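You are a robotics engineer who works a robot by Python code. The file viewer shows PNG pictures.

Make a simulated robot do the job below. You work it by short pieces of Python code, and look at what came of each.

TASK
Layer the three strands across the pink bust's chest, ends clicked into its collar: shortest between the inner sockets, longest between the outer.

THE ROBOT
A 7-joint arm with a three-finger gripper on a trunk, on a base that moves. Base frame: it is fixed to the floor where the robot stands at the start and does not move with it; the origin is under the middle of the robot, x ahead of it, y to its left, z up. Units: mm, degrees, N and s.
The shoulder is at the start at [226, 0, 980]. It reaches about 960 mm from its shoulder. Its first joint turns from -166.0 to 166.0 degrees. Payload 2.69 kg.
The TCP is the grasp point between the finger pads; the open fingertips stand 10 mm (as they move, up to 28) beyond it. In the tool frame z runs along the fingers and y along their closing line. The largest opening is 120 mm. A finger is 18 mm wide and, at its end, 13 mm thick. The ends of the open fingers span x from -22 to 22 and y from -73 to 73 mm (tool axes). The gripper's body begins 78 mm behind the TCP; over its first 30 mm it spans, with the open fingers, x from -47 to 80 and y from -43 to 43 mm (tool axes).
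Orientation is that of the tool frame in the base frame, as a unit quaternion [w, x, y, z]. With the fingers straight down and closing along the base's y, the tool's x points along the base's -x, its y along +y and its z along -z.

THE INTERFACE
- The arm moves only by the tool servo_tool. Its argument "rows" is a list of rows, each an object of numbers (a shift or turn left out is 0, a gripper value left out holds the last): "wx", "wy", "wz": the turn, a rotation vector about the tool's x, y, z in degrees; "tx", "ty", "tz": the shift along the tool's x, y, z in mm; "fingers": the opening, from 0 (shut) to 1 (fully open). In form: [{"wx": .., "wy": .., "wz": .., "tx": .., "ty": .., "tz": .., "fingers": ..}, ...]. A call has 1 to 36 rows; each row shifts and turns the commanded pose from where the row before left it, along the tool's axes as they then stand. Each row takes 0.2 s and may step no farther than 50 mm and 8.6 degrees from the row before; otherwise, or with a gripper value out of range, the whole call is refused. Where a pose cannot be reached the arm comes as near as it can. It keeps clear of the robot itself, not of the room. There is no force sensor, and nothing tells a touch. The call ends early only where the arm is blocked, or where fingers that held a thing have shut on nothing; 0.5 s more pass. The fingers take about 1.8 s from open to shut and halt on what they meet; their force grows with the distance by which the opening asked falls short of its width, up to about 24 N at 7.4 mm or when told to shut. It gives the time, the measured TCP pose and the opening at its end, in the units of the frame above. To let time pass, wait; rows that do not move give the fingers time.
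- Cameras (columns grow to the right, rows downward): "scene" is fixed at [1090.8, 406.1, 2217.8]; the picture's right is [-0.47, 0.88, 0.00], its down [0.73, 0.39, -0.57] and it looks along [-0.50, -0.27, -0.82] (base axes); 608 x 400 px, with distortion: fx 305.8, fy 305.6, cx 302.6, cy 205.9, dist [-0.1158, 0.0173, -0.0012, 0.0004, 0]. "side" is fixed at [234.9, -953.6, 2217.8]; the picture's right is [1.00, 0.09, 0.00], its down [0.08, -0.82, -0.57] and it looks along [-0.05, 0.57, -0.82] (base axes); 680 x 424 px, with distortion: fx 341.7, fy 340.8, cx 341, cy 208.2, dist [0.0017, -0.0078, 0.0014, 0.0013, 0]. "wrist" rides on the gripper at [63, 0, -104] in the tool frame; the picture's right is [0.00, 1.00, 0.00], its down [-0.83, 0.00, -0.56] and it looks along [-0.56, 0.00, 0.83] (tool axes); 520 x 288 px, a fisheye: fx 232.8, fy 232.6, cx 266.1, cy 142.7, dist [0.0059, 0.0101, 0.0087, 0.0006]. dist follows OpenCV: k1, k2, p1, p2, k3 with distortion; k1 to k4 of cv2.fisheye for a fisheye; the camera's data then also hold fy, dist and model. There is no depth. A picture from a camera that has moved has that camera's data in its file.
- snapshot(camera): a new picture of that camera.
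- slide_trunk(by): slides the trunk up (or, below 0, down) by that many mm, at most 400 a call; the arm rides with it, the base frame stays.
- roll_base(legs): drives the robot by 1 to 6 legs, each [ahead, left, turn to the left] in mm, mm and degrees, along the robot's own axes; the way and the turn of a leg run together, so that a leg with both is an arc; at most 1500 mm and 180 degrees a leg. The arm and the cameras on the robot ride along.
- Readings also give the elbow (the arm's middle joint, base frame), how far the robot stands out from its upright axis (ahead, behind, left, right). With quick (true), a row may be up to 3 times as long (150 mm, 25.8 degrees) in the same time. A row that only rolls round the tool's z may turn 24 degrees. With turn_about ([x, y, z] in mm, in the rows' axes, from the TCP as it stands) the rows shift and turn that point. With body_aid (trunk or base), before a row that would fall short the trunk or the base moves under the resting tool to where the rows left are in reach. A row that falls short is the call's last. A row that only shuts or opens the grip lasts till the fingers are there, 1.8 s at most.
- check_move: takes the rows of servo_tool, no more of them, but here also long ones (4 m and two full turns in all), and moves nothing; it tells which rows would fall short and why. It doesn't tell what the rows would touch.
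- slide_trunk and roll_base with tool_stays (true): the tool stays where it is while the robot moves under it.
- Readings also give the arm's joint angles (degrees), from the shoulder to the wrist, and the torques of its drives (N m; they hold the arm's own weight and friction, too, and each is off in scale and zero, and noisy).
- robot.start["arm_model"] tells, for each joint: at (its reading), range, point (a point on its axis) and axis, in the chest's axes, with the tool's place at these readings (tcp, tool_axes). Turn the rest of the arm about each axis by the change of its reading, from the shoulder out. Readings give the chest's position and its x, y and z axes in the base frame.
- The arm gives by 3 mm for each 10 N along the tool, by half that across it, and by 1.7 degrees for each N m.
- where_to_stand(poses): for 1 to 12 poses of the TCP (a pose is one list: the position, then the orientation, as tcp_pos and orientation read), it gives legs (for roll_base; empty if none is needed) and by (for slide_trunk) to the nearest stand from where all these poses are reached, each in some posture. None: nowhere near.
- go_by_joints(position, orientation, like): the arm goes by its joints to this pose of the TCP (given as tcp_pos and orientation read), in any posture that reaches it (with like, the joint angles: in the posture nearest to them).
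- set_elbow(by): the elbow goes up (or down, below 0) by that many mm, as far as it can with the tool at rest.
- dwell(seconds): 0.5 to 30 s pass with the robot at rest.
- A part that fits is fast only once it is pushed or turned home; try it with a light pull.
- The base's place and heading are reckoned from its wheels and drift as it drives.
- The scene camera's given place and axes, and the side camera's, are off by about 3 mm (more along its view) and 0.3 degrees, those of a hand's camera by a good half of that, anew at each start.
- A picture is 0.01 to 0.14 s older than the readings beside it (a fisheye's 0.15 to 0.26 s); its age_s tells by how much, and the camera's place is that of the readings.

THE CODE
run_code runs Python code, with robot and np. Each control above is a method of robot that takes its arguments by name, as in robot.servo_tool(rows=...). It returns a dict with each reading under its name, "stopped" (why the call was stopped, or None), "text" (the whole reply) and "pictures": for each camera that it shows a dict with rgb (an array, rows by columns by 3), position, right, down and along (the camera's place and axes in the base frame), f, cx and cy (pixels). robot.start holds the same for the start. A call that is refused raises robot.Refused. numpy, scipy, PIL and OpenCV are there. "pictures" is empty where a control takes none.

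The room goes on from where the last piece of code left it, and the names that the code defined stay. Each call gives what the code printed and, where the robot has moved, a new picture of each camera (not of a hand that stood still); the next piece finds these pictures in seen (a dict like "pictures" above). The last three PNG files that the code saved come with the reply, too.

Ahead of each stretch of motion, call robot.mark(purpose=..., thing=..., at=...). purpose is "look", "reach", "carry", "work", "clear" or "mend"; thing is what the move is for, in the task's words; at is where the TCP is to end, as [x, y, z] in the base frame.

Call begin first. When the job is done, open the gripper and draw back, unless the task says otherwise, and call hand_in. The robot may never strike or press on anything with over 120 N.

Request:
begin()

```text
The code runs in /workdir/runs/start0.
time_s: 0.0
tcp_pos: [382.0, -274.9, 999.4]
orientation: [0.0, -0.001, 1.0, 0.001]
finger_gap: 119.8
joint angles: [-14.5, 118.4, 58.6, 122.9, 49.2, 97.3, 60.8]
joint torques: [0.23, 12.02, -6.89, -5.34, -0.1, 0.05, 0.09]
elbow: [531.8, 47.0, 1167.0]
trunk travel left (down, up): [-557.0, 57.0]
robot x, y, heading: [-2.7, 2.4, 0.1]
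stands out: [611.0, 306.0, 306.0, 356.0]
chest position: [126.3, 0.8, 979.2]
chest axes: [[1.0, 0.0, 0.0], [0.0, 1.0, 0.0], [0.0, 0.0, 1.0]]
at 0 s; pictures: scene, wrist, side
```

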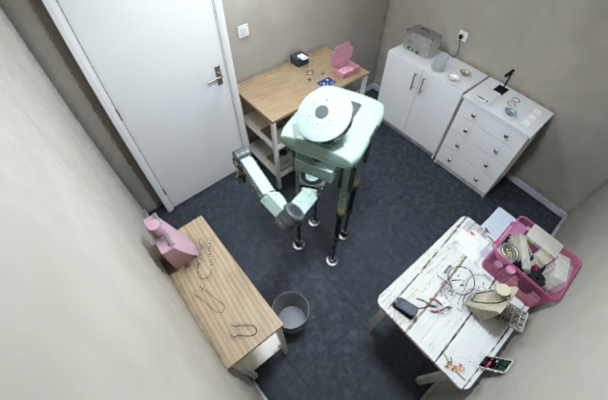

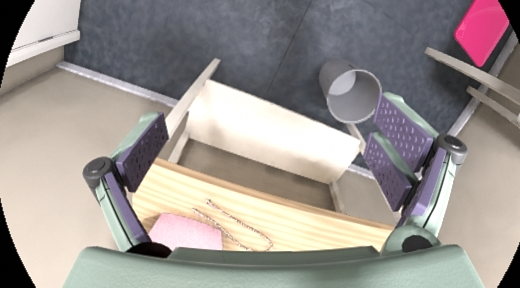

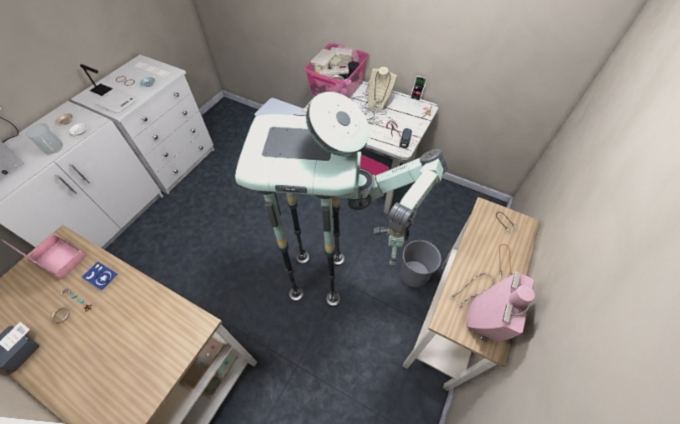

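```python
import cv2, json
from PIL import Image
st=robot.start
for k,v in st.items():
    if k not in('pictures',): print(k, v)
for c,p in st['pictures'].items():
    print(c,{k:(v if k!='rgb' else v.shape) for k,v in p.items()})
def crop(p,box,s,name):
    im=Image.fromarray(np.asarray(p['rgb']).astype(np.uint8)).crop(box)
    im=im.resize((im.width*s,im.height*s),Image.BICUBIC); im.save(name)
crop(st['pictures']['scene'],(130,195,310,385),6,'a.png')
crop(st['pictures']['side'],(410,185,560,385),6,'b.png')
crop(st['pictures']['wrist'],(100,130,420,288),4,'c.png')
```

```text
stopped None
text time_s: 0.0
tcp_pos: [382.0, -274.9, 999.4]
orientation: [0.0, -0.001, 1.0, 0.001]
finger_gap: 119.8
joint angles: [-14.5, 118.4, 58.6, 122.9, 49.2, 97.3, 60.8]
joint torques: [0.23, 12.02, -6.89, -5.34, -0.1, 0.05, 0.09]
elbow: [531.8, 47.0, 1167.0]
trunk travel left (down, up): [-557.0, 57.0]
robot x, y, heading: [-2.7, 2.4, 0.1]
stands out: [611.0, 306.0, 306.0, 356.0]
chest position: [126.3, 0.8, 979.2]
chest axes: [[1.0, 0.0, 0.0], [0.0, 1.0, 0.0], [0.0, 0.0, 1.0]]
time_s 0.0
tcp_pos [382.0, -274.9, 999.4]
orientation [0.0, -0.001, 1.0, 0.001]
finger_gap 119.8
joint angles [-14.5, 118.4, 58.6, 122.9, 49.2, 97.3, 60.8]
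joint torques [0.23, 12.02, -6.89, -5.34, -0.1, 0.05, 0.09]
elbow [531.8, 47.0, 1167.0]
trunk travel left (down, up) [-557.0, 57.0]
robot x, y, heading [-2.7, 2.4, 0.1]
stands out [611.0, 306.0, 306.0, 356.0]
chest position [126.3, 0.8, 979.2]
chest axes [[1.0, 0.0, 0.0], [0.0, 1.0, 0.0], [0.0, 0.0, 1.0]]
arm_model {'at': [-14.51, 118.37, 58.64, 122.87, 49.24, 97.27, 60.83], 'range': [[-164.0, 164.0], [-66.0, 124.0], [-147.0, 147.0], [2.0, 147.0], [-164.0, 164.0], [-115.0, 115.0], [-172.0, 172.0]], 'point': [[100.0, 0.0, 100.0], [100.0, 0.0, 0.0], [192.0, 23.8, 51.3], [405.8, 48.0, 187.2], [374.8, -62.3, 224.7], [256.4, -274.3, 255.7], [256.4, -274.3, 185.7]], 'axis': [[0.0, 0.0, -1.0], [0.2505, -0.9681, 0.0], [0.8518, 0.2204, 0.4752], [0.5232, -0.4021, -0.7514], [-0.4837, -0.866, 0.1267], [0.8731, -0.4876, 0.0], [-0.0001, -0.0001, -1.0]], 'slides': [False, False, False, False, False, False, False], 'tcp': [256.4, -274.3, 20.3], 'tool_axes': [[-1.0, 0.0002, 0.0001], [0.0002, 1.0, -0.0001], [-0.0001, -0.0001, -1.0]]}
scene {'position': array([1090.8,  406.1, 2217.8]), 'right': array([-0.4678,  0.8838,  0.    ]), 'down': array([ 0.7275,  0.3851, -0.5678]), 'along': array([-0.5018, -0.2656, -0.8232]), 'f': 305.8, 'cx': 302.6, 'cy': 205.9, 'fy': 305.6, 'dist': array([-0.1158,  0.0173, -0.0012,  0.0004,  0.    ]), 'model': 'radial', 'age_s': 0.12, 'rgb': (400, 608, 3)}
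wrist {'position': array([ 318.3, -274.1, 1104.2]), 'right': array([-4.2e-03,  1.0e+00,  8.0e-04]), 'down': array([0.8306, 0.003 , 0.5569]), 'along': array([ 0.5569,  0.0029, -0.8306]), 'f': 232.8, 'cx': 266.1, 'cy': 142.7, 'fy': 232.6, 'dist': array([0.0059, 0.0101, 0.0087, 0.0006]), 'model': 'fisheye', 'age_s': 0.182, 'rgb': (288, 520, 3)}
side {'position': array([ 234.9, -953.6, 2217.8]), 'right': array([0.9957, 0.0925, 0.    ]), 'down': array([ 0.0757, -0.8152, -0.5741]), 'along': array([-0.0531,  0.5717, -0.8188]), 'f': 341.7, 'cx': 341.0, 'cy': 208.2, 'fy': 340.8, 'dist': array([ 0.0017, -0.0078,  0.0014,  0.0013,  0.    ]), 'model': 'radial', 'age_s': 0.106, 'rgb': (424, 680, 3)}
at 0 s; pictures: a.png, b.png, c.png
```

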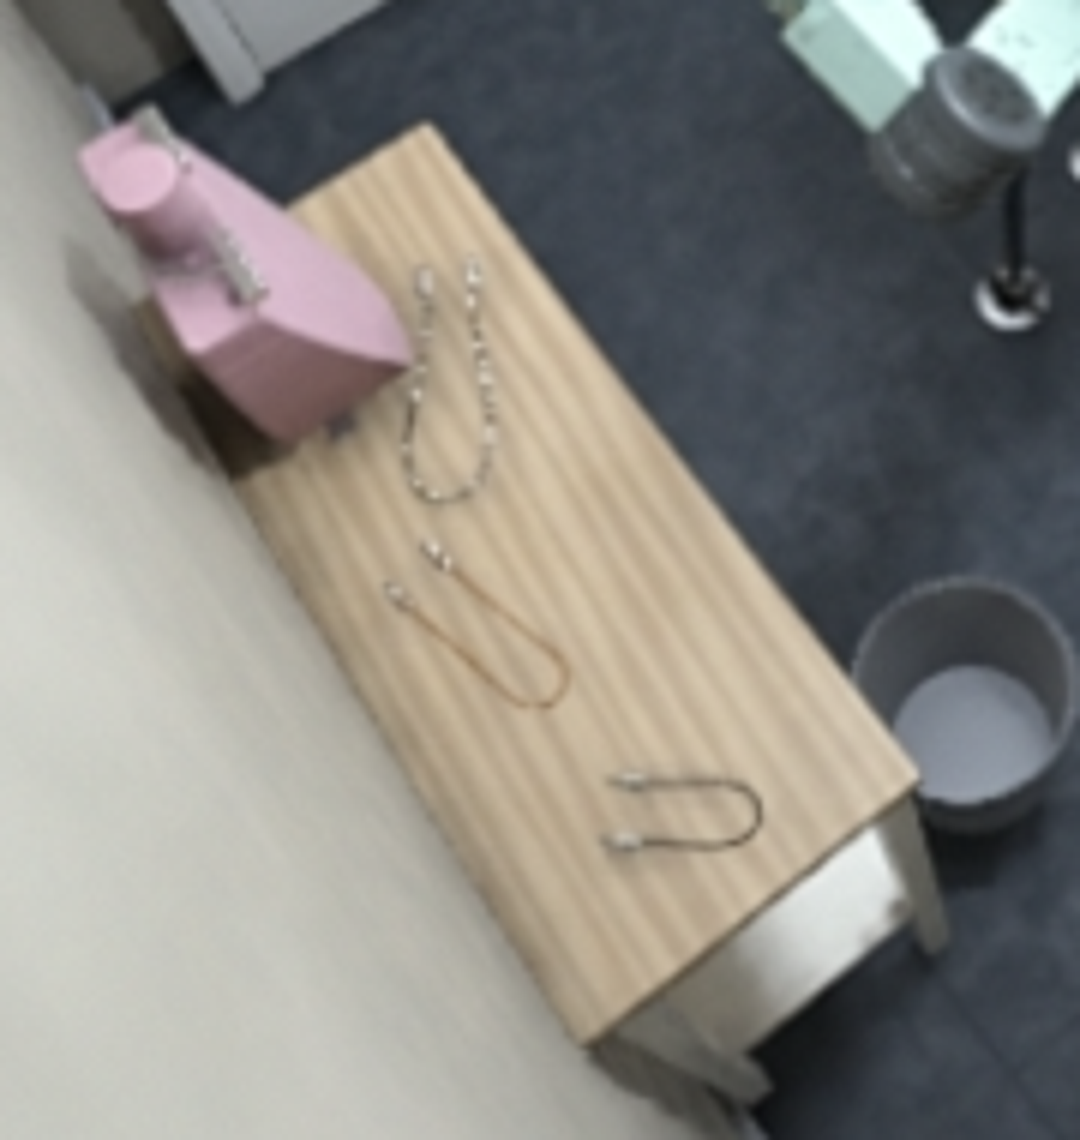

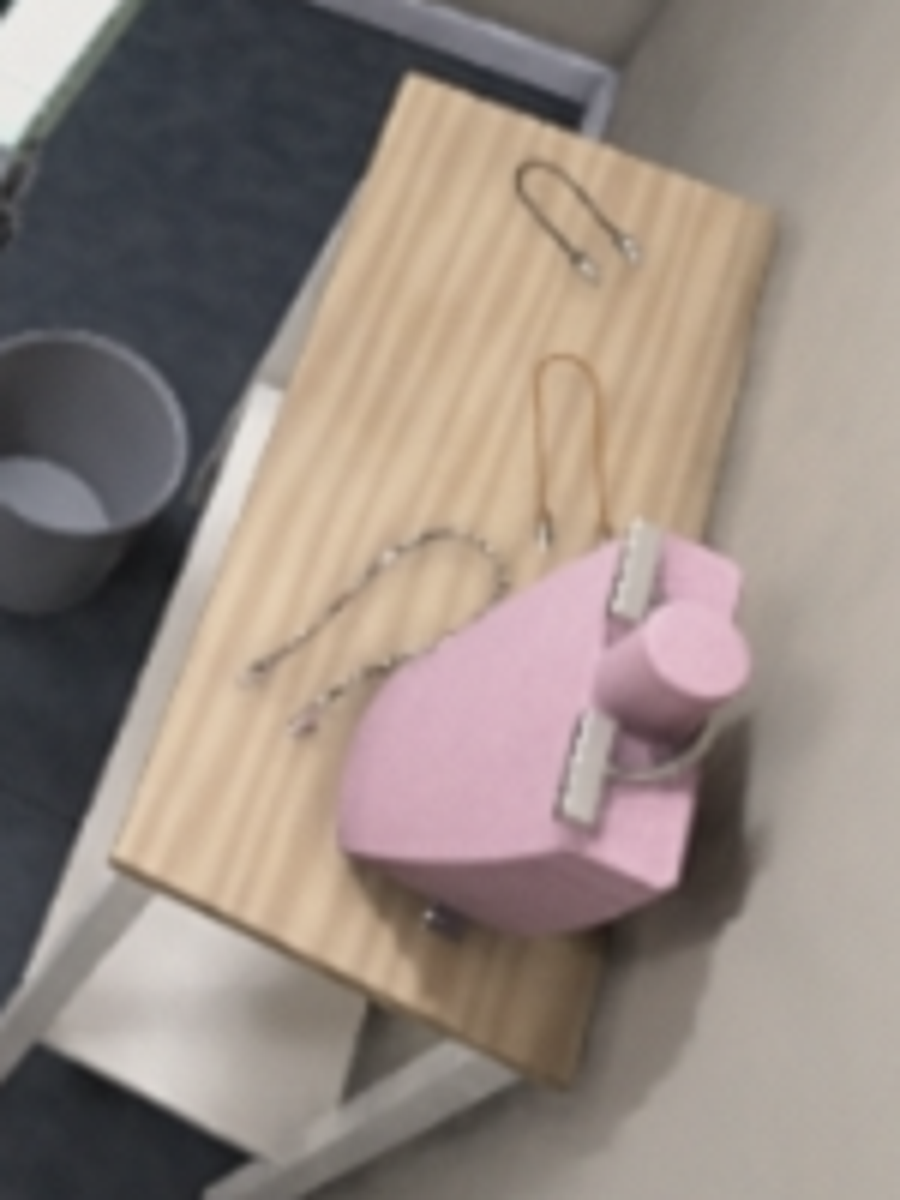

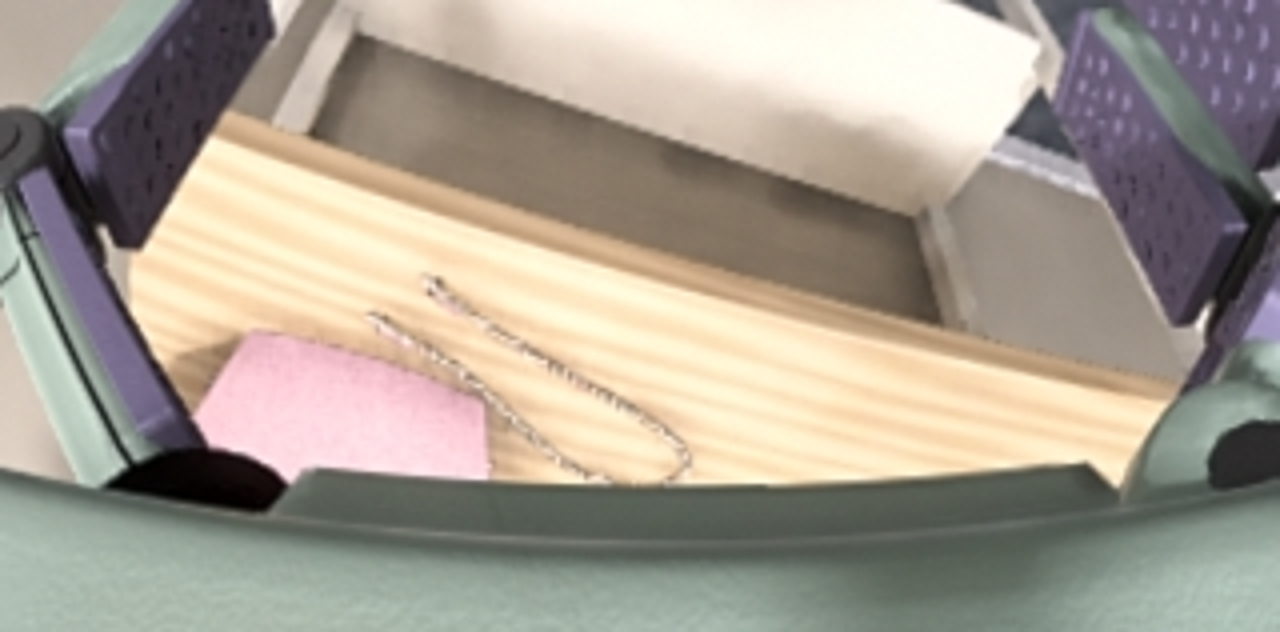

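```python
from scipy.spatial.transform import Rotation as Rot
from scipy.optimize import least_squares
np.set_printoptions(precision=2,suppress=True,linewidth=160)
def KD(p):
    K=np.array([[p['f'],0,p['cx']],[0,p.get('fy',p['f']),p['cy']],[0,0,1.]]); return K,np.array(p['dist'],float)
def Rc(p):
    R=np.array([p['right'],p['down'],p['along']],float).T
    u,s,vt=np.linalg.svd(R); return u@vt
def ray(p,uv):
    K,D=KD(p); a=np.array(uv,float).reshape(-1,1,2)
    if p['model']=='fisheye': n=cv2.fisheye.undistortPoints(a,K,D)
    else: n=cv2.undistortPointsIter(a,K,D,None,None,(3,100,1e-9))
    n=n.reshape(-1,2); d=np.c_[n,np.ones(len(n))]@Rc(p).T
    d/=np.linalg.norm(d,axis=1)[:,None]
    return d[0] if np.ndim(uv)==1 else d
def proj(p,X):
    K,D=KD(p); Y=(np.array(X,float).reshape(-1,3)-p['position'])@Rc(p)
    if p['model']=='fisheye':
        r=np.hypot(Y[:,0],Y[:,1]); th=np.arctan2(r,Y[:,2]); td=th*(1+D[0]*th**2+D[1]*th**4+D[2]*th**6+D[3]*th**8)
        s=td/np.maximum(r,1e-9); uv=np.c_[K[0,0]*Y[:,0]*s+K[0,2],K[1,1]*Y[:,1]*s+K[1,2]]
    else:
        x=Y[:,0]/Y[:,2];y=Y[:,1]/Y[:,2];r2=x*x+y*y;k=1+D[0]*r2+D[1]*r2**2+D[4]*r2**3
        uv=np.c_[K[0,0]*(x*k+2*D[2]*x*y+D[3]*(r2+2*x*x))+K[0,2],K[1,1]*(y*k+D[2]*(r2+2*y*y)+2*D[3]*x*y)+K[1,2]]
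    return uv[0] if np.ndim(X)==1 else uv
def tri(*obs):
    A=np.zeros((3,3));b=np.zeros(3)
    for p,uv in obs:
        d=ray(p,uv);M=np.eye(3)-np.outer(d,d);A+=M;b+=M@p['position']
    X=np.linalg.solve(A,b)
    return X,[np.round(proj(p,X)-uv,1) for p,uv in obs]
def onz(p,uv,z):
    d=ray(p,uv); 
    if d.ndim==1: return p['position']+d*(z-p['position'][2])/d[2]
    return p['position']+d*((z-p['position'][2])/d[:,2])[:,None]
S0=st['pictures']['scene'];D0=st['pictures']['side'];W0=st['pictures']['wrist']
a=lambda x,y:np.array([130+(x+.5)/6-.5,195+(y+.5)/6-.5])
b=lambda x,y:np.array([410+(x+.5)/6-.5,185+(y+.5)/6-.5])
c=lambda x,y:np.array([100+(x+.5)/4-.5,130+(y+.5)/4-.5])
for n,(u,v) in dict(c1=((428,121),(110,858)),c2=((920,775),(412,72)),c3=((585,1043),(778,210)),
  s1=((630,779),(586,265)),s2=((624,844),(629,247)),sb=((761,815),(530,163)),m1=((436,555),(543,530)),mb=((550,702),(565,355)),
  l1=((473,272),(255,674)),l2=((426,282),(305,722)),neck=((137,178),(698,655)),barA_out=((145,110),(578,820)),barA_in=((183,160),(598,712)),
  barB_out=((255,295),(646,528)),barB_in=((222,235),(630,615)),sh1=((195,355),(738,568)),sh2=((80,155),(675,887))).items():
    print(n,*tri((S0,a(*u)),(D0,b(*v))))
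```

```text
c1 [ 548.   -523.28  804.31] [array([-0.,  0.]), array([-0.1, -0. ])]
c2 [841.84 173.04 804.57] [array([-0.2,  0.1]), array([-0.2, -0.1])]
c3 [1121.36   57.74  803.22] [array([-0.4,  0.2]), array([-0.4, -0.2])]
s1 [950.68 -16.16 810.49] [array([-0.4,  0.2]), array([-0.4, -0.2])]
s2 [991.32   6.34 807.04] [array([-0.1,  0.1]), array([-0.1, -0.1])]
sb [924.87  83.75 807.05] [array([-0.3,  0.2]), array([-0.3, -0.2])]
m1 [ 878.83 -253.77  808.11] [array([-0.,  0.]), array([-0., -0.])]
mb [ 926.76 -101.72  805.41] [array([ 0.8, -0.4]), array([0.9, 0.4])]
l1 [ 656.3  -385.34  808.  ] [array([-0.1,  0. ]), array([-0.1, -0. ])]
l2 [ 686.03 -416.7   808.86] [array([-0.4,  0.2]), array([-0.5, -0.3])]
neck [ 809.57 -476.35 1118.51] [array([-0.1,  0. ]), array([-0.1, -0. ])]
barA_out [ 748.27 -557.16 1066.62] [array([-0.4,  0.1]), array([-0.5, -0.3])]
barA_in [ 769.12 -494.92 1070.58] [array([-0.4,  0.1]), array([-0.5, -0.3])]
barB_out [ 826.06 -372.6  1061.49] [array([ 0.1, -0. ]), array([0.1, 0.1])]
barB_in [ 802.34 -429.6  1062.4 ] [array([-0.5,  0.2]), array([-0.7, -0.3])]
sh1 [ 882.43 -387.84 1049.06] [array([ 0.1, -0. ]), array([0.1, 0. ])]
sh2 [ 800.65 -585.23 1053.59] [array([-0.4,  0.1]), array([-0.5, -0.3])]
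at 0 s; pictures: none, as the robot has not moved
```

```python
def ortho(p,O,ex,ey,w,h,res):
    u,v=np.meshgrid((np.arange(w)-w/2)*res,(np.arange(h)-h/2)*res)
    X=np.array(O,float)+u.reshape(-1,1)*np.array(ex)+v.reshape(-1,1)*np.array(ey)
    uv=proj(p,X).astype(np.float32)
    return cv2.remap(np.asarray(p['rgb']).astype(np.uint8),uv[:,0].reshape(h,w),uv[:,1].reshape(h,w),cv2.INTER_CUBIC)
def avg(cam,n=8):
    ps=[robot.snapshot(camera=cam)['pictures'][cam] for i in range(n)]
    p=dict(ps[-1]); p['rgb']=np.mean([q['rgb'] for q in ps],0); print(cam,'std',np.std([q['rgb'] for q in ps],0).mean()); return p
S1=avg('scene',4);D1=avg('side',4);W1=avg('wrist',4)
ims=[ortho(p,(830,-230,808),(0,-1,0),(-1,0,0),1200,800,0.7) for p in (S1,D1,W1)]
for i,n in enumerate('abc'): Image.fromarray(ims[i]).save(n+'.png')
```

```text
scene std 0.5994283987207465
side std 0.6032320448041838
wrist std 3.7038195567879457
at 0 s; pictures: a.png, b.png, c.png
```

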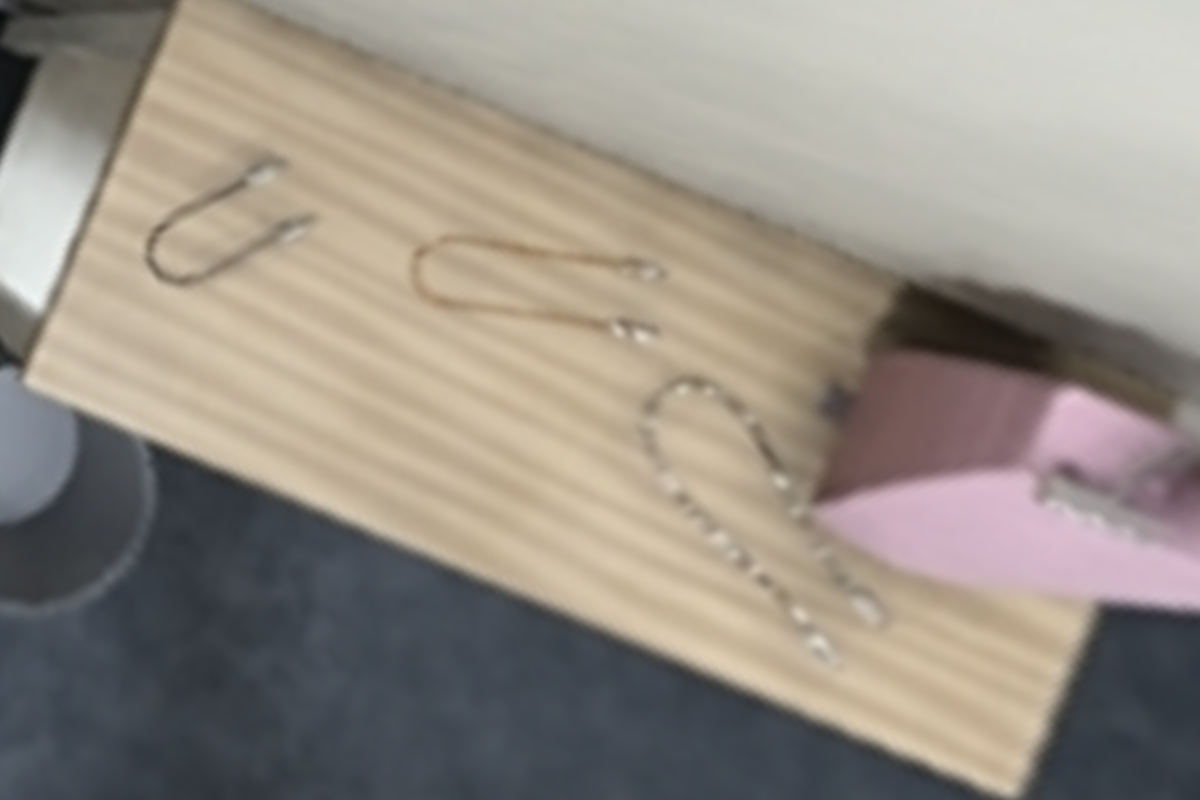

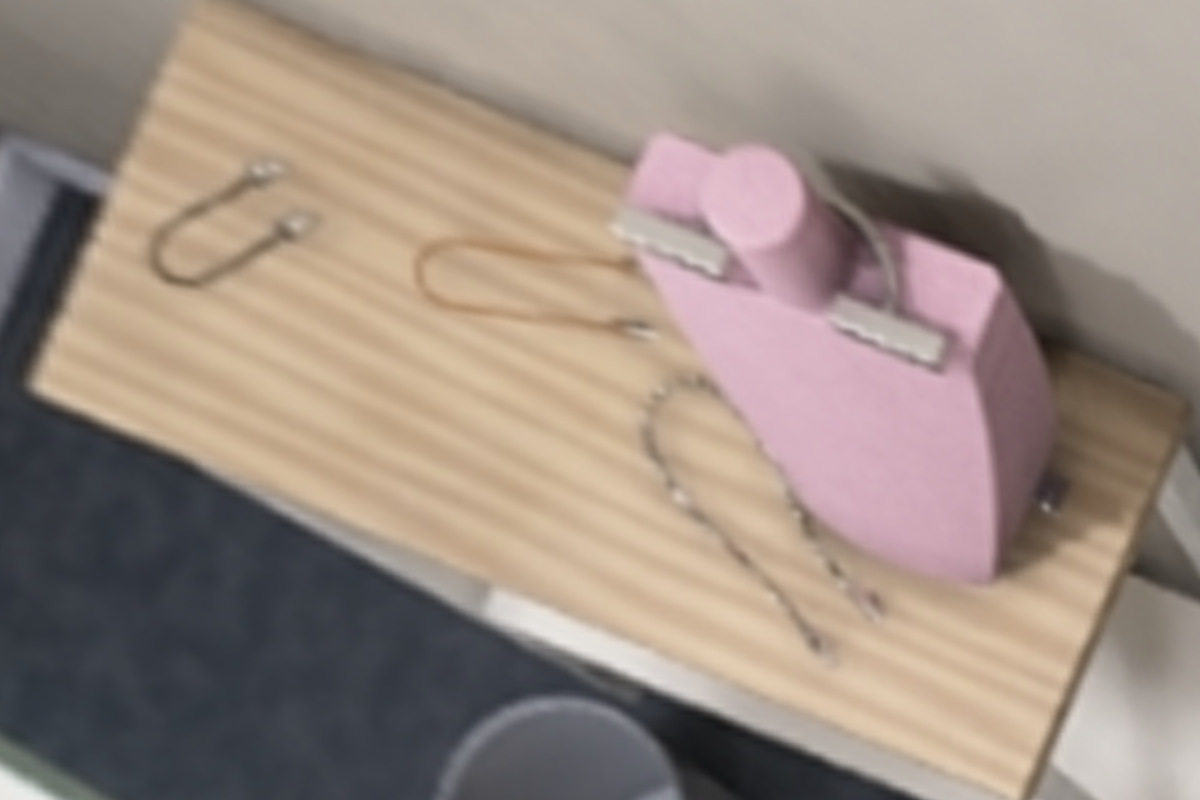

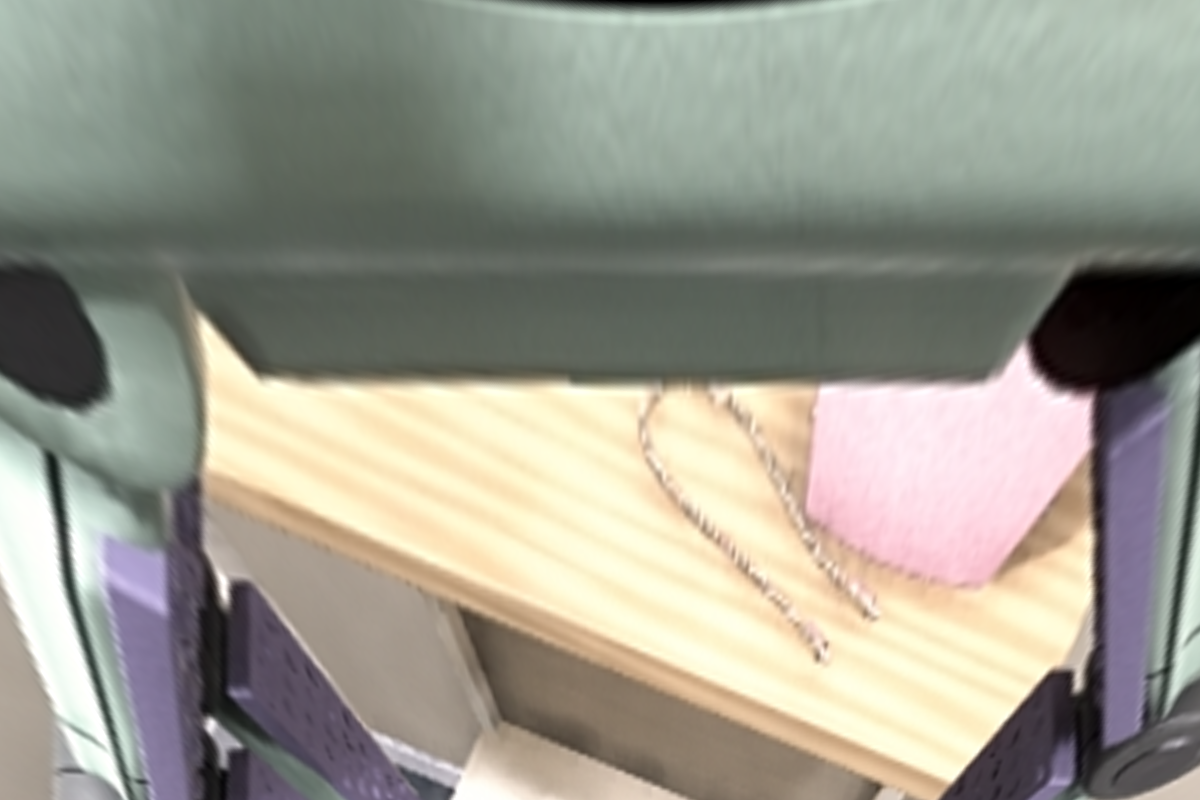

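```python
o=lambda u,v:np.array([830-(v-400)*.7,-230-(u-600)*.7])
def plen(P): P=np.array([o(*q) for q in P]); return np.linalg.norm(np.diff(P,axis=0),axis=1).sum()
print(plen([(262,172),(180,215),(155,238),(151,258),(165,277),(188,282),(215,270),(292,230)]))
print(plen([(643,268),(550,253),(455,238),(425,248),(414,270),(425,295),(455,307),(550,317),(632,330)]))
print(plen([(820,645),(765,580),(675,490),(648,440),(650,405),(690,382),(720,392),(750,425),(800,515),(868,605)]))
print('bin rim',tri((S0,a(968,692)),(D0,(421.5,256.5))), 'bin bottom',onz(S0,a(972,745),5))
for uv in [(299,244),(331,261),(343,235),(313,221)]: print('foot',onz(S0,uv,15))
ims=[ortho(p,(790,-465,1065),(0,-1,0),(-1,0,0),1000,700,0.3) for p in (S1,D1)]
for i,n in enumerate('ab'): Image.fromarray(ims[i]).save(n+'.png')
Image.fromarray(np.hstack([ortho(p,(400,-100,0),(0,-1,0),(-1,0,0),700,700,2.5) for p in (S1,D1)])).save('c.png')
```

```text
217.28810998137806
339.3399125500659
449.69863453284245
bin rim (array([648.59,  85.09, 265.78]), [array([-0.4,  0.2]), array([-0.4, -0.3])]) bin bottom [639.98  78.83   5.  ]
foot [  92.07 -155.42   15.  ]
foot [107.04 136.58  15.  ]
foot [-150.14  125.72   15.  ]
foot [-155.89 -154.15   15.  ]
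at 0 s; pictures: a.png, b.png, c.png
```

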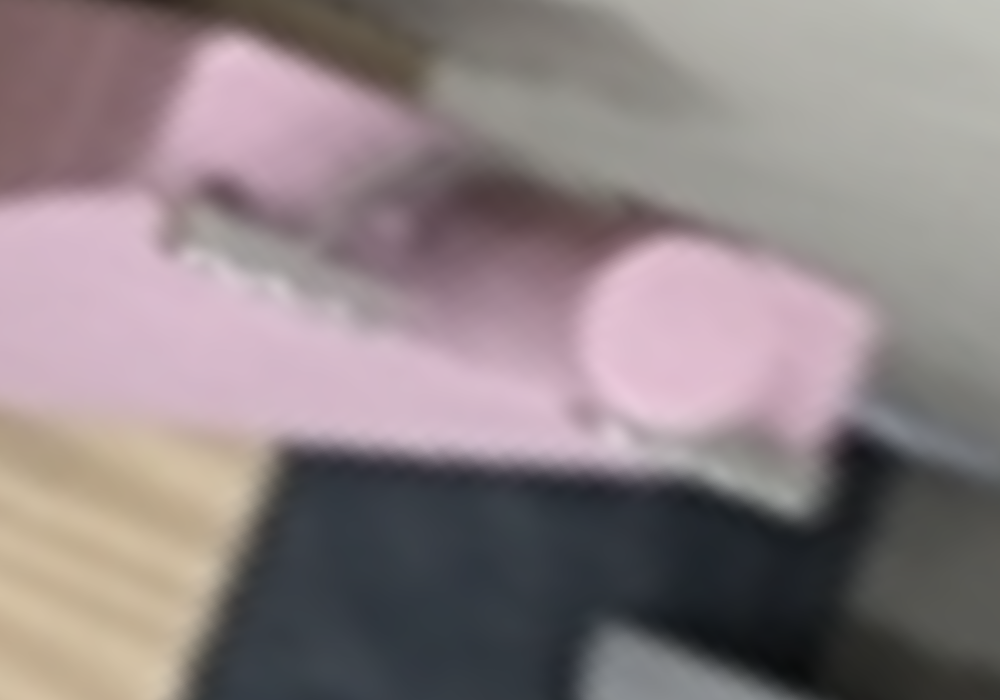

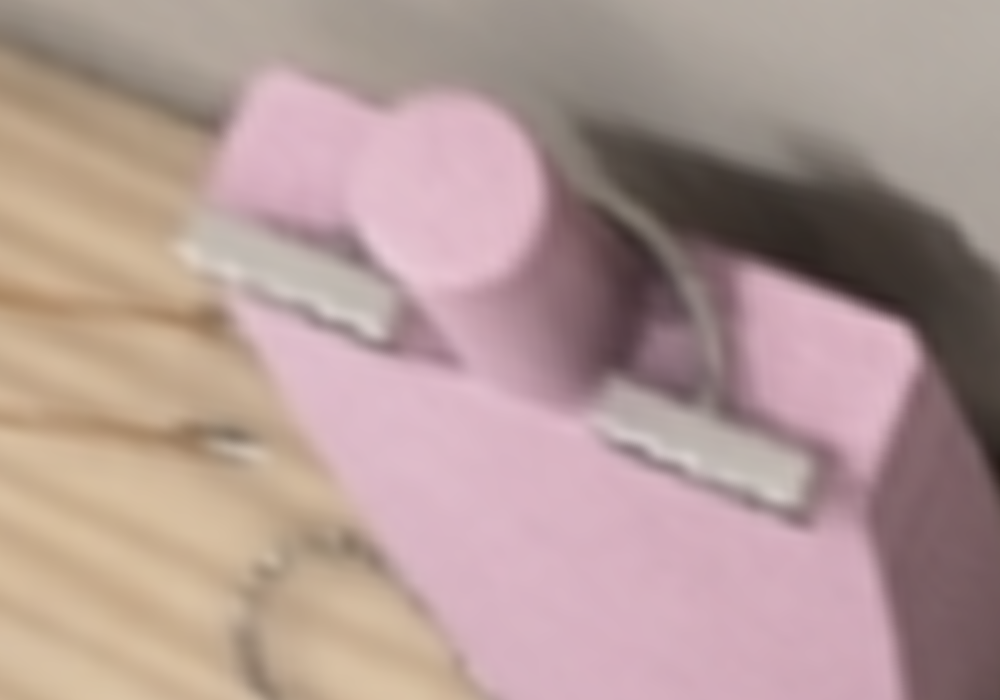

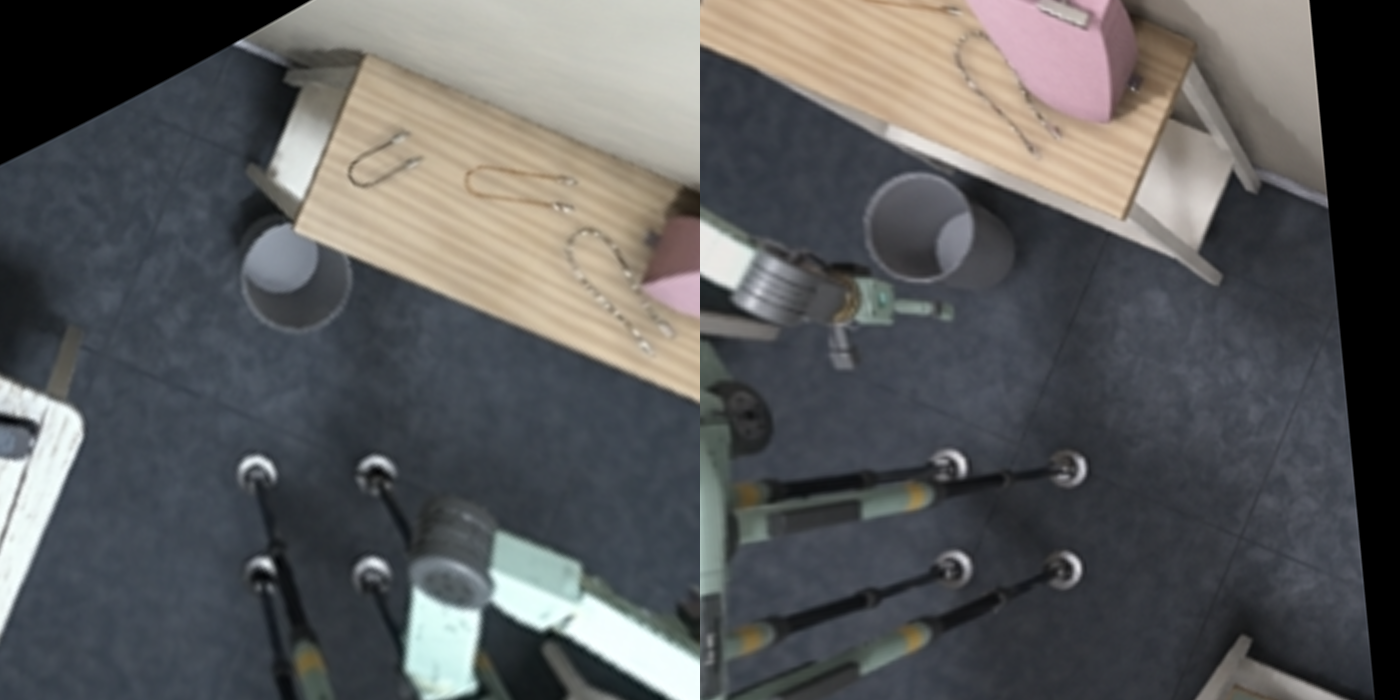

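```python
AM=st['arm_model']; q_at=np.array(AM['at']); JR=np.array(AM['range'])
def fk(q,full=False):
    R=np.eye(3);t=np.zeros(3);pts=[]
    for i in range(7):
        p=np.array(AM['point'][i]);ax=np.array(AM['axis'][i]);ax=ax/np.linalg.norm(ax)
        pts.append(R@p+t)
        Ri=cv2.Rodrigues(ax*np.radians(q[i]-q_at[i]))[0]
        t=t+R@(p-Ri@p);R=R@Ri
    P=R@np.array(AM['tcp'])+t; T=R@np.array(AM['tool_axes']).T
    return (P,T,pts) if full else (P,T)
def Rz(d): return Rot.from_euler('z',d,degrees=True).as_matrix()
def Ry(d): return Rot.from_euler('y',d,degrees=True).as_matrix()
def Rx(d): return Rot.from_euler('x',d,degrees=True).as_matrix()
DOWN=np.diag([-1.,1,-1])
def ori(yaw,tilt=0,roll=0): return Rz(yaw)@Ry(-tilt)@DOWN@Rz(roll)   # tilt>0: fingers lean toward heading yaw
def q_of(R): x=Rot.from_matrix(R).as_quat(); return [float(x[3]),float(x[0]),float(x[1]),float(x[2])]
def R_of(q): return Rot.from_quat([q[1],q[2],q[3],q[0]]).as_matrix()
def ik(P,R,q0,chest,head):
    Pc=Rz(-head)@(np.array(P)-chest);Rr=Rz(-head)@R
    q0=np.clip(q0,JR[:,0]+.1,JR[:,1]-.1)
    def f(q):
        p,T=fk(q); return np.r_[p-Pc,200*cv2.Rodrigues(T@Rr.T)[0].ravel(),0.02*(q-q0)]
    r=least_squares(f,q0,bounds=(JR[:,0],JR[:,1])); return r.x,np.linalg.norm(r.fun[:6])
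H=-22.9; N=Rz(H)@[1,0,0]; L=Rz(H)@[0,1,0]; Z=np.array([0,0,1.])
C0=np.array([782,-463,0.])
def B(n,l,z): return C0+n*N+l*L+z*Z
def toB(X): X=np.array(X)-C0; return np.stack([X@N,X@L,X@Z],-1)
for nme,X in dict(c1=(548,-523,804),c2=(842,173,804),c3=(1121,58,804),s1=(951,-16,809),s2=(991,6,809),m1=(879,-254,809),l1=(656,-385,809),l2=(686,-417,809),rob=(0,0,0),bin=(645,82,0),tcp=(382,-275,999)).items(): print(nme,toB(X))
print('bust foot',toB(np.r_[o(808,510),808]),toB(np.r_[o(885,565),808]),toB(np.r_[o(990,582),808]))
poses=[list(B(-25,l,1062))+q_of(ori(H,0)) for l in(-90,90)]+[[991,6,812]+q_of(ori(-60)),[656,-385,812]+q_of(ori(-140)),list(B(-90,45,860))+q_of(ori(H,65,180))]
poses=[[float(v) for v in p] for p in poses]
print(robot.where_to_stand(poses=poses)['text'])
```

```text
c1 [-192.21 -146.33  804.  ]
c2 [-192.21  609.22  804.  ]
c3 [109.55 611.85 804.  ]
s1 [-18.26 477.53 809.  ]
s2 [ 10.03 513.36 809.  ]
m1 [  8.03 230.27 809.  ]
l1 [-146.42   22.82  809.  ]
l2 [-106.33    5.02  809.  ]
rob [-900.53  122.21    0.  ]
bin [-338.27  448.74    0.  ]
tcp [-441.63   17.53  999.  ]
bust foot [-60.72  69.23 808.  ] [-75.22   4.59 808.  ] [-57.58 -67.74 808.  ]
legs: [[225.0, -75.0, 0.0], [0.0, 0.0, 15.0]]
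by: 0.0
at 0 s; pictures: scene, wrist, side
```

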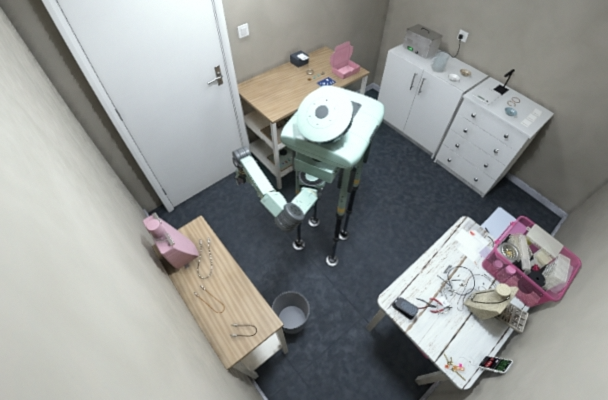

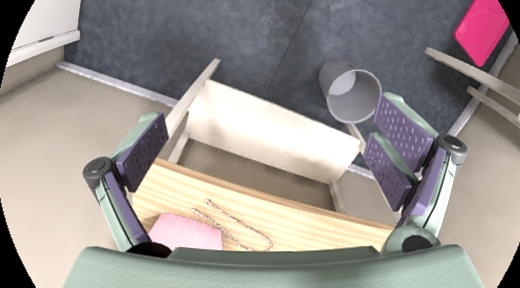

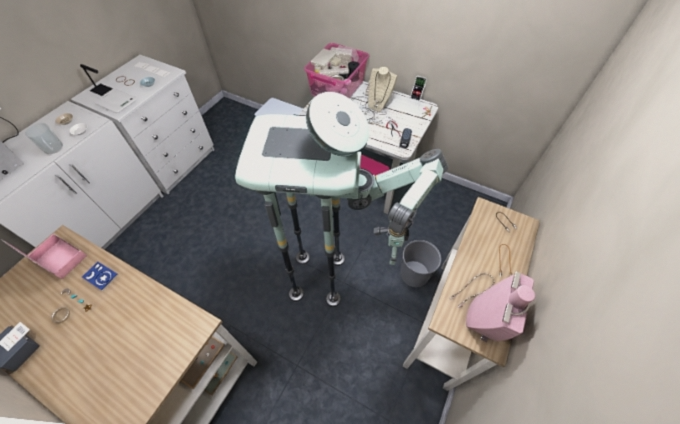

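```python
tests=dict(look=(B(-70,40,1065),ori(H,45)),s1=(B(-18,478,815),ori(-60)),s2=(B(10,513,815),ori(-60)),s2up=(B(10,513,950),ori(-60)),
 insR=(B(-25,-90,1075),ori(H,0)),insR2=(B(-25,-90,1110),ori(H,0)),insL=(B(-25,90,1075),ori(H,0)),insR45=(B(-25,-90,1065),ori(H,45)),
 m1=(B(8,230,815),ori(-100)),l1=(B(-146,23,815),ori(-145)),chestR=(B(-70,-45,870),ori(H,70,180)),chestL=(B(-70,45,870),ori(H,70,180)),chestL2=(B(-130,45,900),ori(H,70,180)))
for sh,dz in [((-520,200),0),((-520,200),45),((-550,200),45),((-530,150),45)]:
    print(sh,dz)
    ch=B(sh[0]-100,sh[1],979+dz)
    for k,(P,R) in tests.items():
        q0=q_at.copy()
        if 'chest' in k: q0[6]=-120
        q,e=ik(P,R,q0,ch,H); print('  ',k,np.round(q),round(e,1),np.round(toB(ch+Rz(H)@fk(q,True)[2][3])))
```

```text
(-520, 200) 0
   look [-46. 121.  61. 122.  94.  91.  96.] 0.0 [-289.  394. 1178.]
   s1 [-75. 104.  93. 102.  90.  83. 172.] 83.6 [-395.  528. 1067.]
   s2 [-73. 110. 101.  98.  90.  74. 172.] 99.7 [-387.  516. 1094.]
   s2up [-71. 102.  74.  90.  90. 102. 172.] 114.7 [-376.  522. 1061.]
   insR [ -3. 118.  78.  59.  70. 114. 117.] 0.0 [-204.  183. 1155.]
   insR2 [ -0. 123.  83.  51.  66. 115. 122.] 0.0 [-221.  165. 1180.]
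   insL [-31. 116.  68.  78.  67. 115. 124.] 0.0 [-230.  338. 1146.]
   insR45 [-20. 124.  77. 103.  99.  91.  94.] 0.0 [-232.  267. 1187.]
   m1 [-52. 124. 107. 119.  90.  60. 172.] 104.6 [-304.  417. 1172.]
   l1 [-32. 124.  98. 140.  97.  65. 172.] 110.8 [-245.  329. 1176.]
   chestR [ -14.  121.  111.  136.  140.   96. -131.] 0.0 [-206.  242. 1154.]
   chestL [ -32.  122.  108.  146.  149.   92. -129.] 0.0 [-237.  336. 1159.]
   chestL2 [ -26.  124.   99.  147.  130.  102. -130.] 31.7 [-233.  299. 1176.]
(-520, 200) 45
   look [-46. 120.  66. 127.  98.  87.  92.] 0.0 [-285.  398. 1215.]
   s1 [-73. 109. 104. 104.  90.  72. 172.] 78.9 [-389.  520. 1130.]
   s2 [-70. 113. 111.  99.  90.  64. 172.] 94.1 [-376.  507. 1151.]
   s2up [-73. 104.  82.  93.  90.  94. 172.] 110.0 [-385.  524. 1113.]
   insR [ -7. 115.  79.  66.  71. 109. 114.] 0.0 [-194.  202. 1180.]
   insR2 [ -4. 117.  78.  61.  70. 113. 117.] 0.0 [-202.  188. 1196.]
   insL [-33. 111.  69.  84.  70. 112. 121.] 0.0 [-225.  354. 1166.]
   insR45 [-20. 124.  82. 107. 100.  87.  89.] 0.0 [-231.  270. 1229.]
   m1 [-48. 124. 116. 119.  94.  53. 172.] 95.4 [-291.  407. 1213.]
   l1 [-28. 124. 109. 139. 103.  57. 172.] 98.5 [-236.  316. 1216.]
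   chestR [ -10.  116.  118.  135.  145.   98. -135.] 0.0 [-190.  225. 1169.]
   chestL [ -26.  118.  118.  145.  155.   94. -134.] 0.0 [-214.  316. 1177.]
   chestL2 [ -19.  119.  111.  147.  139.  106. -137.] 29.6 [-206.  271. 1190.]
(-550, 200) 45
   look [-45. 120.  70. 122.  99.  84.  95.] 0.0 [-313.  393. 1217.]
   s1 [-70. 108. 105.  99.  90.  71. 172.] 83.3 [-398.  511. 1129.]
   s2 [-67. 112. 112.  95.  90.  63. 172.] 98.7 [-386.  498. 1147.]
   s2up [-70. 106.  86.  90.  90.  89. 172.] 115.0 [-399.  513. 1125.]
   insR [ -3. 115.  81.  58.  73. 110. 120.] 0.0 [-223.  182. 1178.]
   insR2 [  0. 117.  81.  51.  73. 113. 123.] 0.0 [-233.  165. 1194.]
   insL [-30. 112.  72.  77.  71. 111. 126.] 0.0 [-249.  337. 1170.]
   insR45 [-19. 124.  85. 103. 101.  84.  92.] 0.0 [-259.  265. 1228.]
   m1 [-45. 124. 119. 115.  94.  50. 172.] 102.2 [-310.  396. 1211.]
   l1 [-28. 124. 111. 137. 107.  55. 172.] 107.3 [-266.  317. 1215.]
   chestR [ -12.  116.  118.  131.  148.   94. -132.] 0.0 [-219.  238. 1165.]
   chestL [ -28.  117.  118.  140.  157.   90. -130.] 0.0 [-245.  328. 1171.]
   chestL2 [ -25.  120.  111.  147.  146.   99. -133.] 13.1 [-249.  306. 1194.]
(-530, 150) 45
   look [-54. 115.  63. 129.  99.  86.  98.] 0.0 [-317.  390. 1191.]
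   s1 [-73. 115. 113. 102.  90.  61. 172.] 96.2 [-400.  457. 1165.]
   s2 [-68. 119. 121.  97.  90.  52. 172.] 110.2 [-382.  441. 1180.]
   s2up [-75. 110.  91.  92.  90.  82. 172.] 130.0 [-410.  468. 1148.]
   insR [-14. 114.  77.  71.  70. 110. 117.] 0.0 [-206.  194. 1179.]
   insR2 [-12. 117.  76.  65.  70. 113. 119.] 0.0 [-212.  180. 1194.]
   insL [-39. 110.  68.  84.  71. 113. 127.] 0.0 [-249.  332. 1161.]
   insR45 [-30. 124.  79. 111. 100.  84.  92.] 0.0 [-257.  266. 1231.]
   m1 [-52. 124. 118. 119.  99.  50. 172.] 107.7 [-317.  374. 1212.]
   l1 [-36. 124. 110. 143. 109.  57. 172.] 108.7 [-262.  300. 1215.]
   chestR [ -19.  117.  118.  139.  151.   95. -134.] 0.0 [-210.  228. 1173.]
   chestL [ -38.  117.  118.  147.  162.   89. -130.] 1.1 [-252.  325. 1175.]
   chestL2 [ -28.  117.  110.  147.  143.  103. -131.] 48.8 [-228.  275. 1179.]
at 0 s; pictures: none, as the robot has not moved
```

```python
from scipy.spatial.transform import Slerp
from scipy.interpolate import CubicSpline, PchipInterpolator
cur=dict(st); LOG=[]
def pose(): return np.array(cur['tcp_pos'],float),R_of(cur['orientation'])
def rows_from(Ps,Rs,fs,P0=None,R0=None):
    if P0 is None: P0,R0=pose()
    rows=[]
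    for P,R,f in zip(Ps,Rs,fs):
        t=R0.T@(P-P0); w=Rot.from_matrix(R0.T@R).as_rotvec(degrees=True)
        r=dict(tx=t[0],ty=t[1],tz=t[2],wx=w[0],wy=w[1],wz=w[2]); r={k:float(v) for k,v in r.items()}
        if f is not None: r['fingers']=float(f)
        rows.append(r);P0,R0=P,R
    return rows
def path(wps,step=35,turn=7.5,gap=None,blend=0.0,ease=True,start=None):
    # wps: list of (P,R); straight legs, corners rounded by 'blend' (in rows)
    P0,R0=start or pose(); Ps=[P0]+[np.array(w[0],float) for w in wps]; Rs=[R0]+[w[1] for w in wps]
    T=[0]
    for i in range(len(wps)):
        s=wps[i][2] if len(wps[i])>2 else step
        T.append(T[-1]+max(np.linalg.norm(Ps[i+1]-Ps[i])/s,np.degrees(Rot.from_matrix(Rs[i].T@Rs[i+1]).magnitude())/turn,1e-3))
    T=np.array(T); n=max(1,int(np.ceil(T[-1]+(1.0 if ease and T[-1]>2 else 0))))
    v=np.ones(n)
    if ease and T[-1]>2: v[0]=v[-1]=.5
    ts=np.minimum(np.cumsum(v)/v.sum()*T[-1],T[-1]); sl=Slerp(T,Rot.from_matrix(np.array(Rs))); Ps=np.array(Ps)
    def at(t):
        w=min(blend,t,T[-1]-t); tt=t+np.linspace(-w,w,9)
        return np.array([np.interp(tt,T,Ps[:,k]).mean() for k in range(3)])
    return [at(t) for t in ts],[sl(t).as_matrix() for t in ts],[None if gap is None else gap/120]*n
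def show(r):
    P,R=pose()
    print('stopped',r['stopped'],'| t',r['time_s'],'B',toB(P),'gap',r['finger_gap'],'q',r['joint angles'],'tau',r['joint torques'],'chest',r['chest position'])
def run(rows,**k):
    global cur
    for i in range(0,len(rows),36):
        r=robot.servo_tool(rows=rows[i:i+36],**k); cur=r; LOG.append(r); show(r)
        if r['stopped']: print(r['text']); break
    return r
def go(wps,check=True,**k):
    rows=rows_from(*path(wps,**k))
    return run(rows)
def chk(wps,**k):
    rows=rows_from(*path(wps,**k)); print(len(rows),'rows:',robot.check_move(rows=rows[:36])['text'])
def mark(p,t,at): robot.mark(purpose=p,thing=t,at=[float(v) for v in at])
def virt(p,X,fov_mm,name=None,size=(1000,700),up=Z):
    d=np.array(X)-p['position'];d/=np.linalg.norm(d);ex=np.cross(d,up);ex/=np.linalg.norm(ex);ey=np.cross(d,ex)
    res=fov_mm/size[0]; im=ortho(p,X,ex,ey,size[0],size[1],res)
    if name: Image.fromarray(im).save(name)
    back=lambda u,v:proj(p,np.array(X)+(u-size[0]/2)*res*ex+(v-size[1]/2)*res*ey)
    def fwd(Y):
        Y=np.array(Y,float).reshape(-1,3)-p['position'];Y=Y*((np.array(X)-p['position'])@d/(Y@d))[:,None]+p['position']-X
        return np.c_[Y@ex/res+size[0]/2,Y@ey/res+size[1]/2]
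    return im,back,fwd
wp=[(B(-52,45,1085),ori(H,45))]
chk(wp)
```

```text
13 rows: every row is in reach
at 0 s; pictures: scene, wrist, side
```

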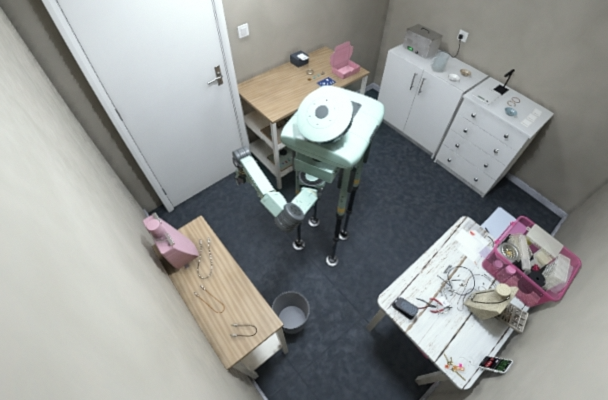

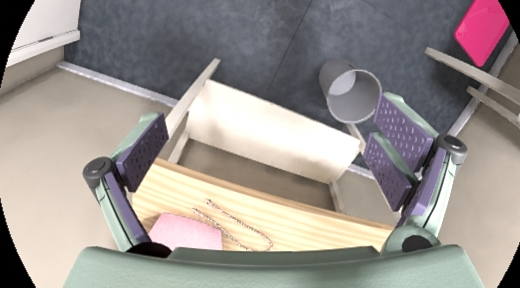

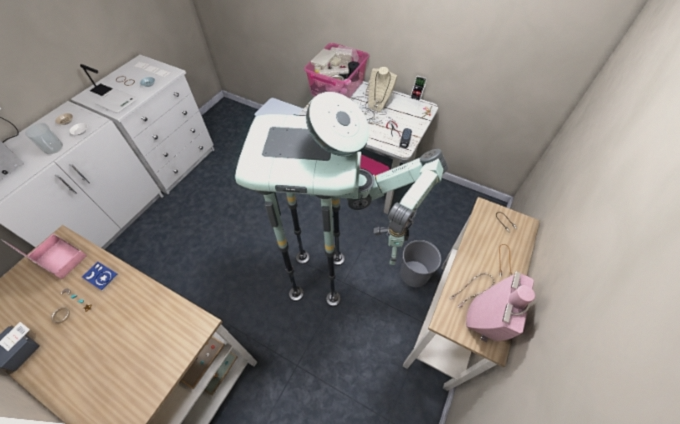

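```python
mark('look','collar sockets',wp[0][0])
r=go(wp)
print(r['text']); print(r['pictures'].keys())
W2=avg('wrist',10)
def big(p,name,s=3,flip=True):
    im=cv2.resize(np.asarray(p['rgb']).astype(np.uint8),None,fx=s,fy=s,interpolation=cv2.INTER_CUBIC)
    Image.fromarray(im[::-1,::-1] if flip else im).save(name)
big(W2,'a.png')
_,bk2L,fw2L=virt(W2,B(0,65,1060),110,'b.png')
_,bk2R,fw2R=virt(W2,B(0,-65,1060),110,'c.png')
```

```text
stopped None | t 3.1 B [ -51.71   43.51 1085.  ] gap 119.8 q [-4.7, 110.1, 69.5, 86.5, 110.0, 89.2, 121.1] tau [-0.03, 20.57, -9.33, -2.0, 1.1, -0.66, 0.1] chest [126.4, 0.7, 979.5]
time_s: 3.1
tcp_pos: [751.3, -402.8, 1085.0]
orientation: [0.373, 0.185, 0.906, -0.073]
finger_gap: 119.8
joint angles: [-4.7, 110.1, 69.5, 86.5, 110.0, 89.2, 121.1]
joint torques: [-0.03, 20.57, -9.33, -2.0, 1.1, -0.66, 0.1]
elbow: [557.7, -5.8, 1117.2]
joints allow a turn about the tool's z of: [50.0, -310.0]
trunk travel left (down, up): [-557.0, 57.0]
robot x, y, heading: [-2.7, 2.4, 0.1]
stands out: [801.0, 306.0, 306.0, 474.0]
chest position: [126.4, 0.7, 979.5]
chest axes: [[1.0, 0.0, -0.0001], [0.0, 1.0, 0.0001], [0.0001, -0.0001, 1.0]]
dict_keys([])
wrist std 7.065546044189181
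at 3 s; pictures: scene, wrist, side, a.png, b.png, c.png
```

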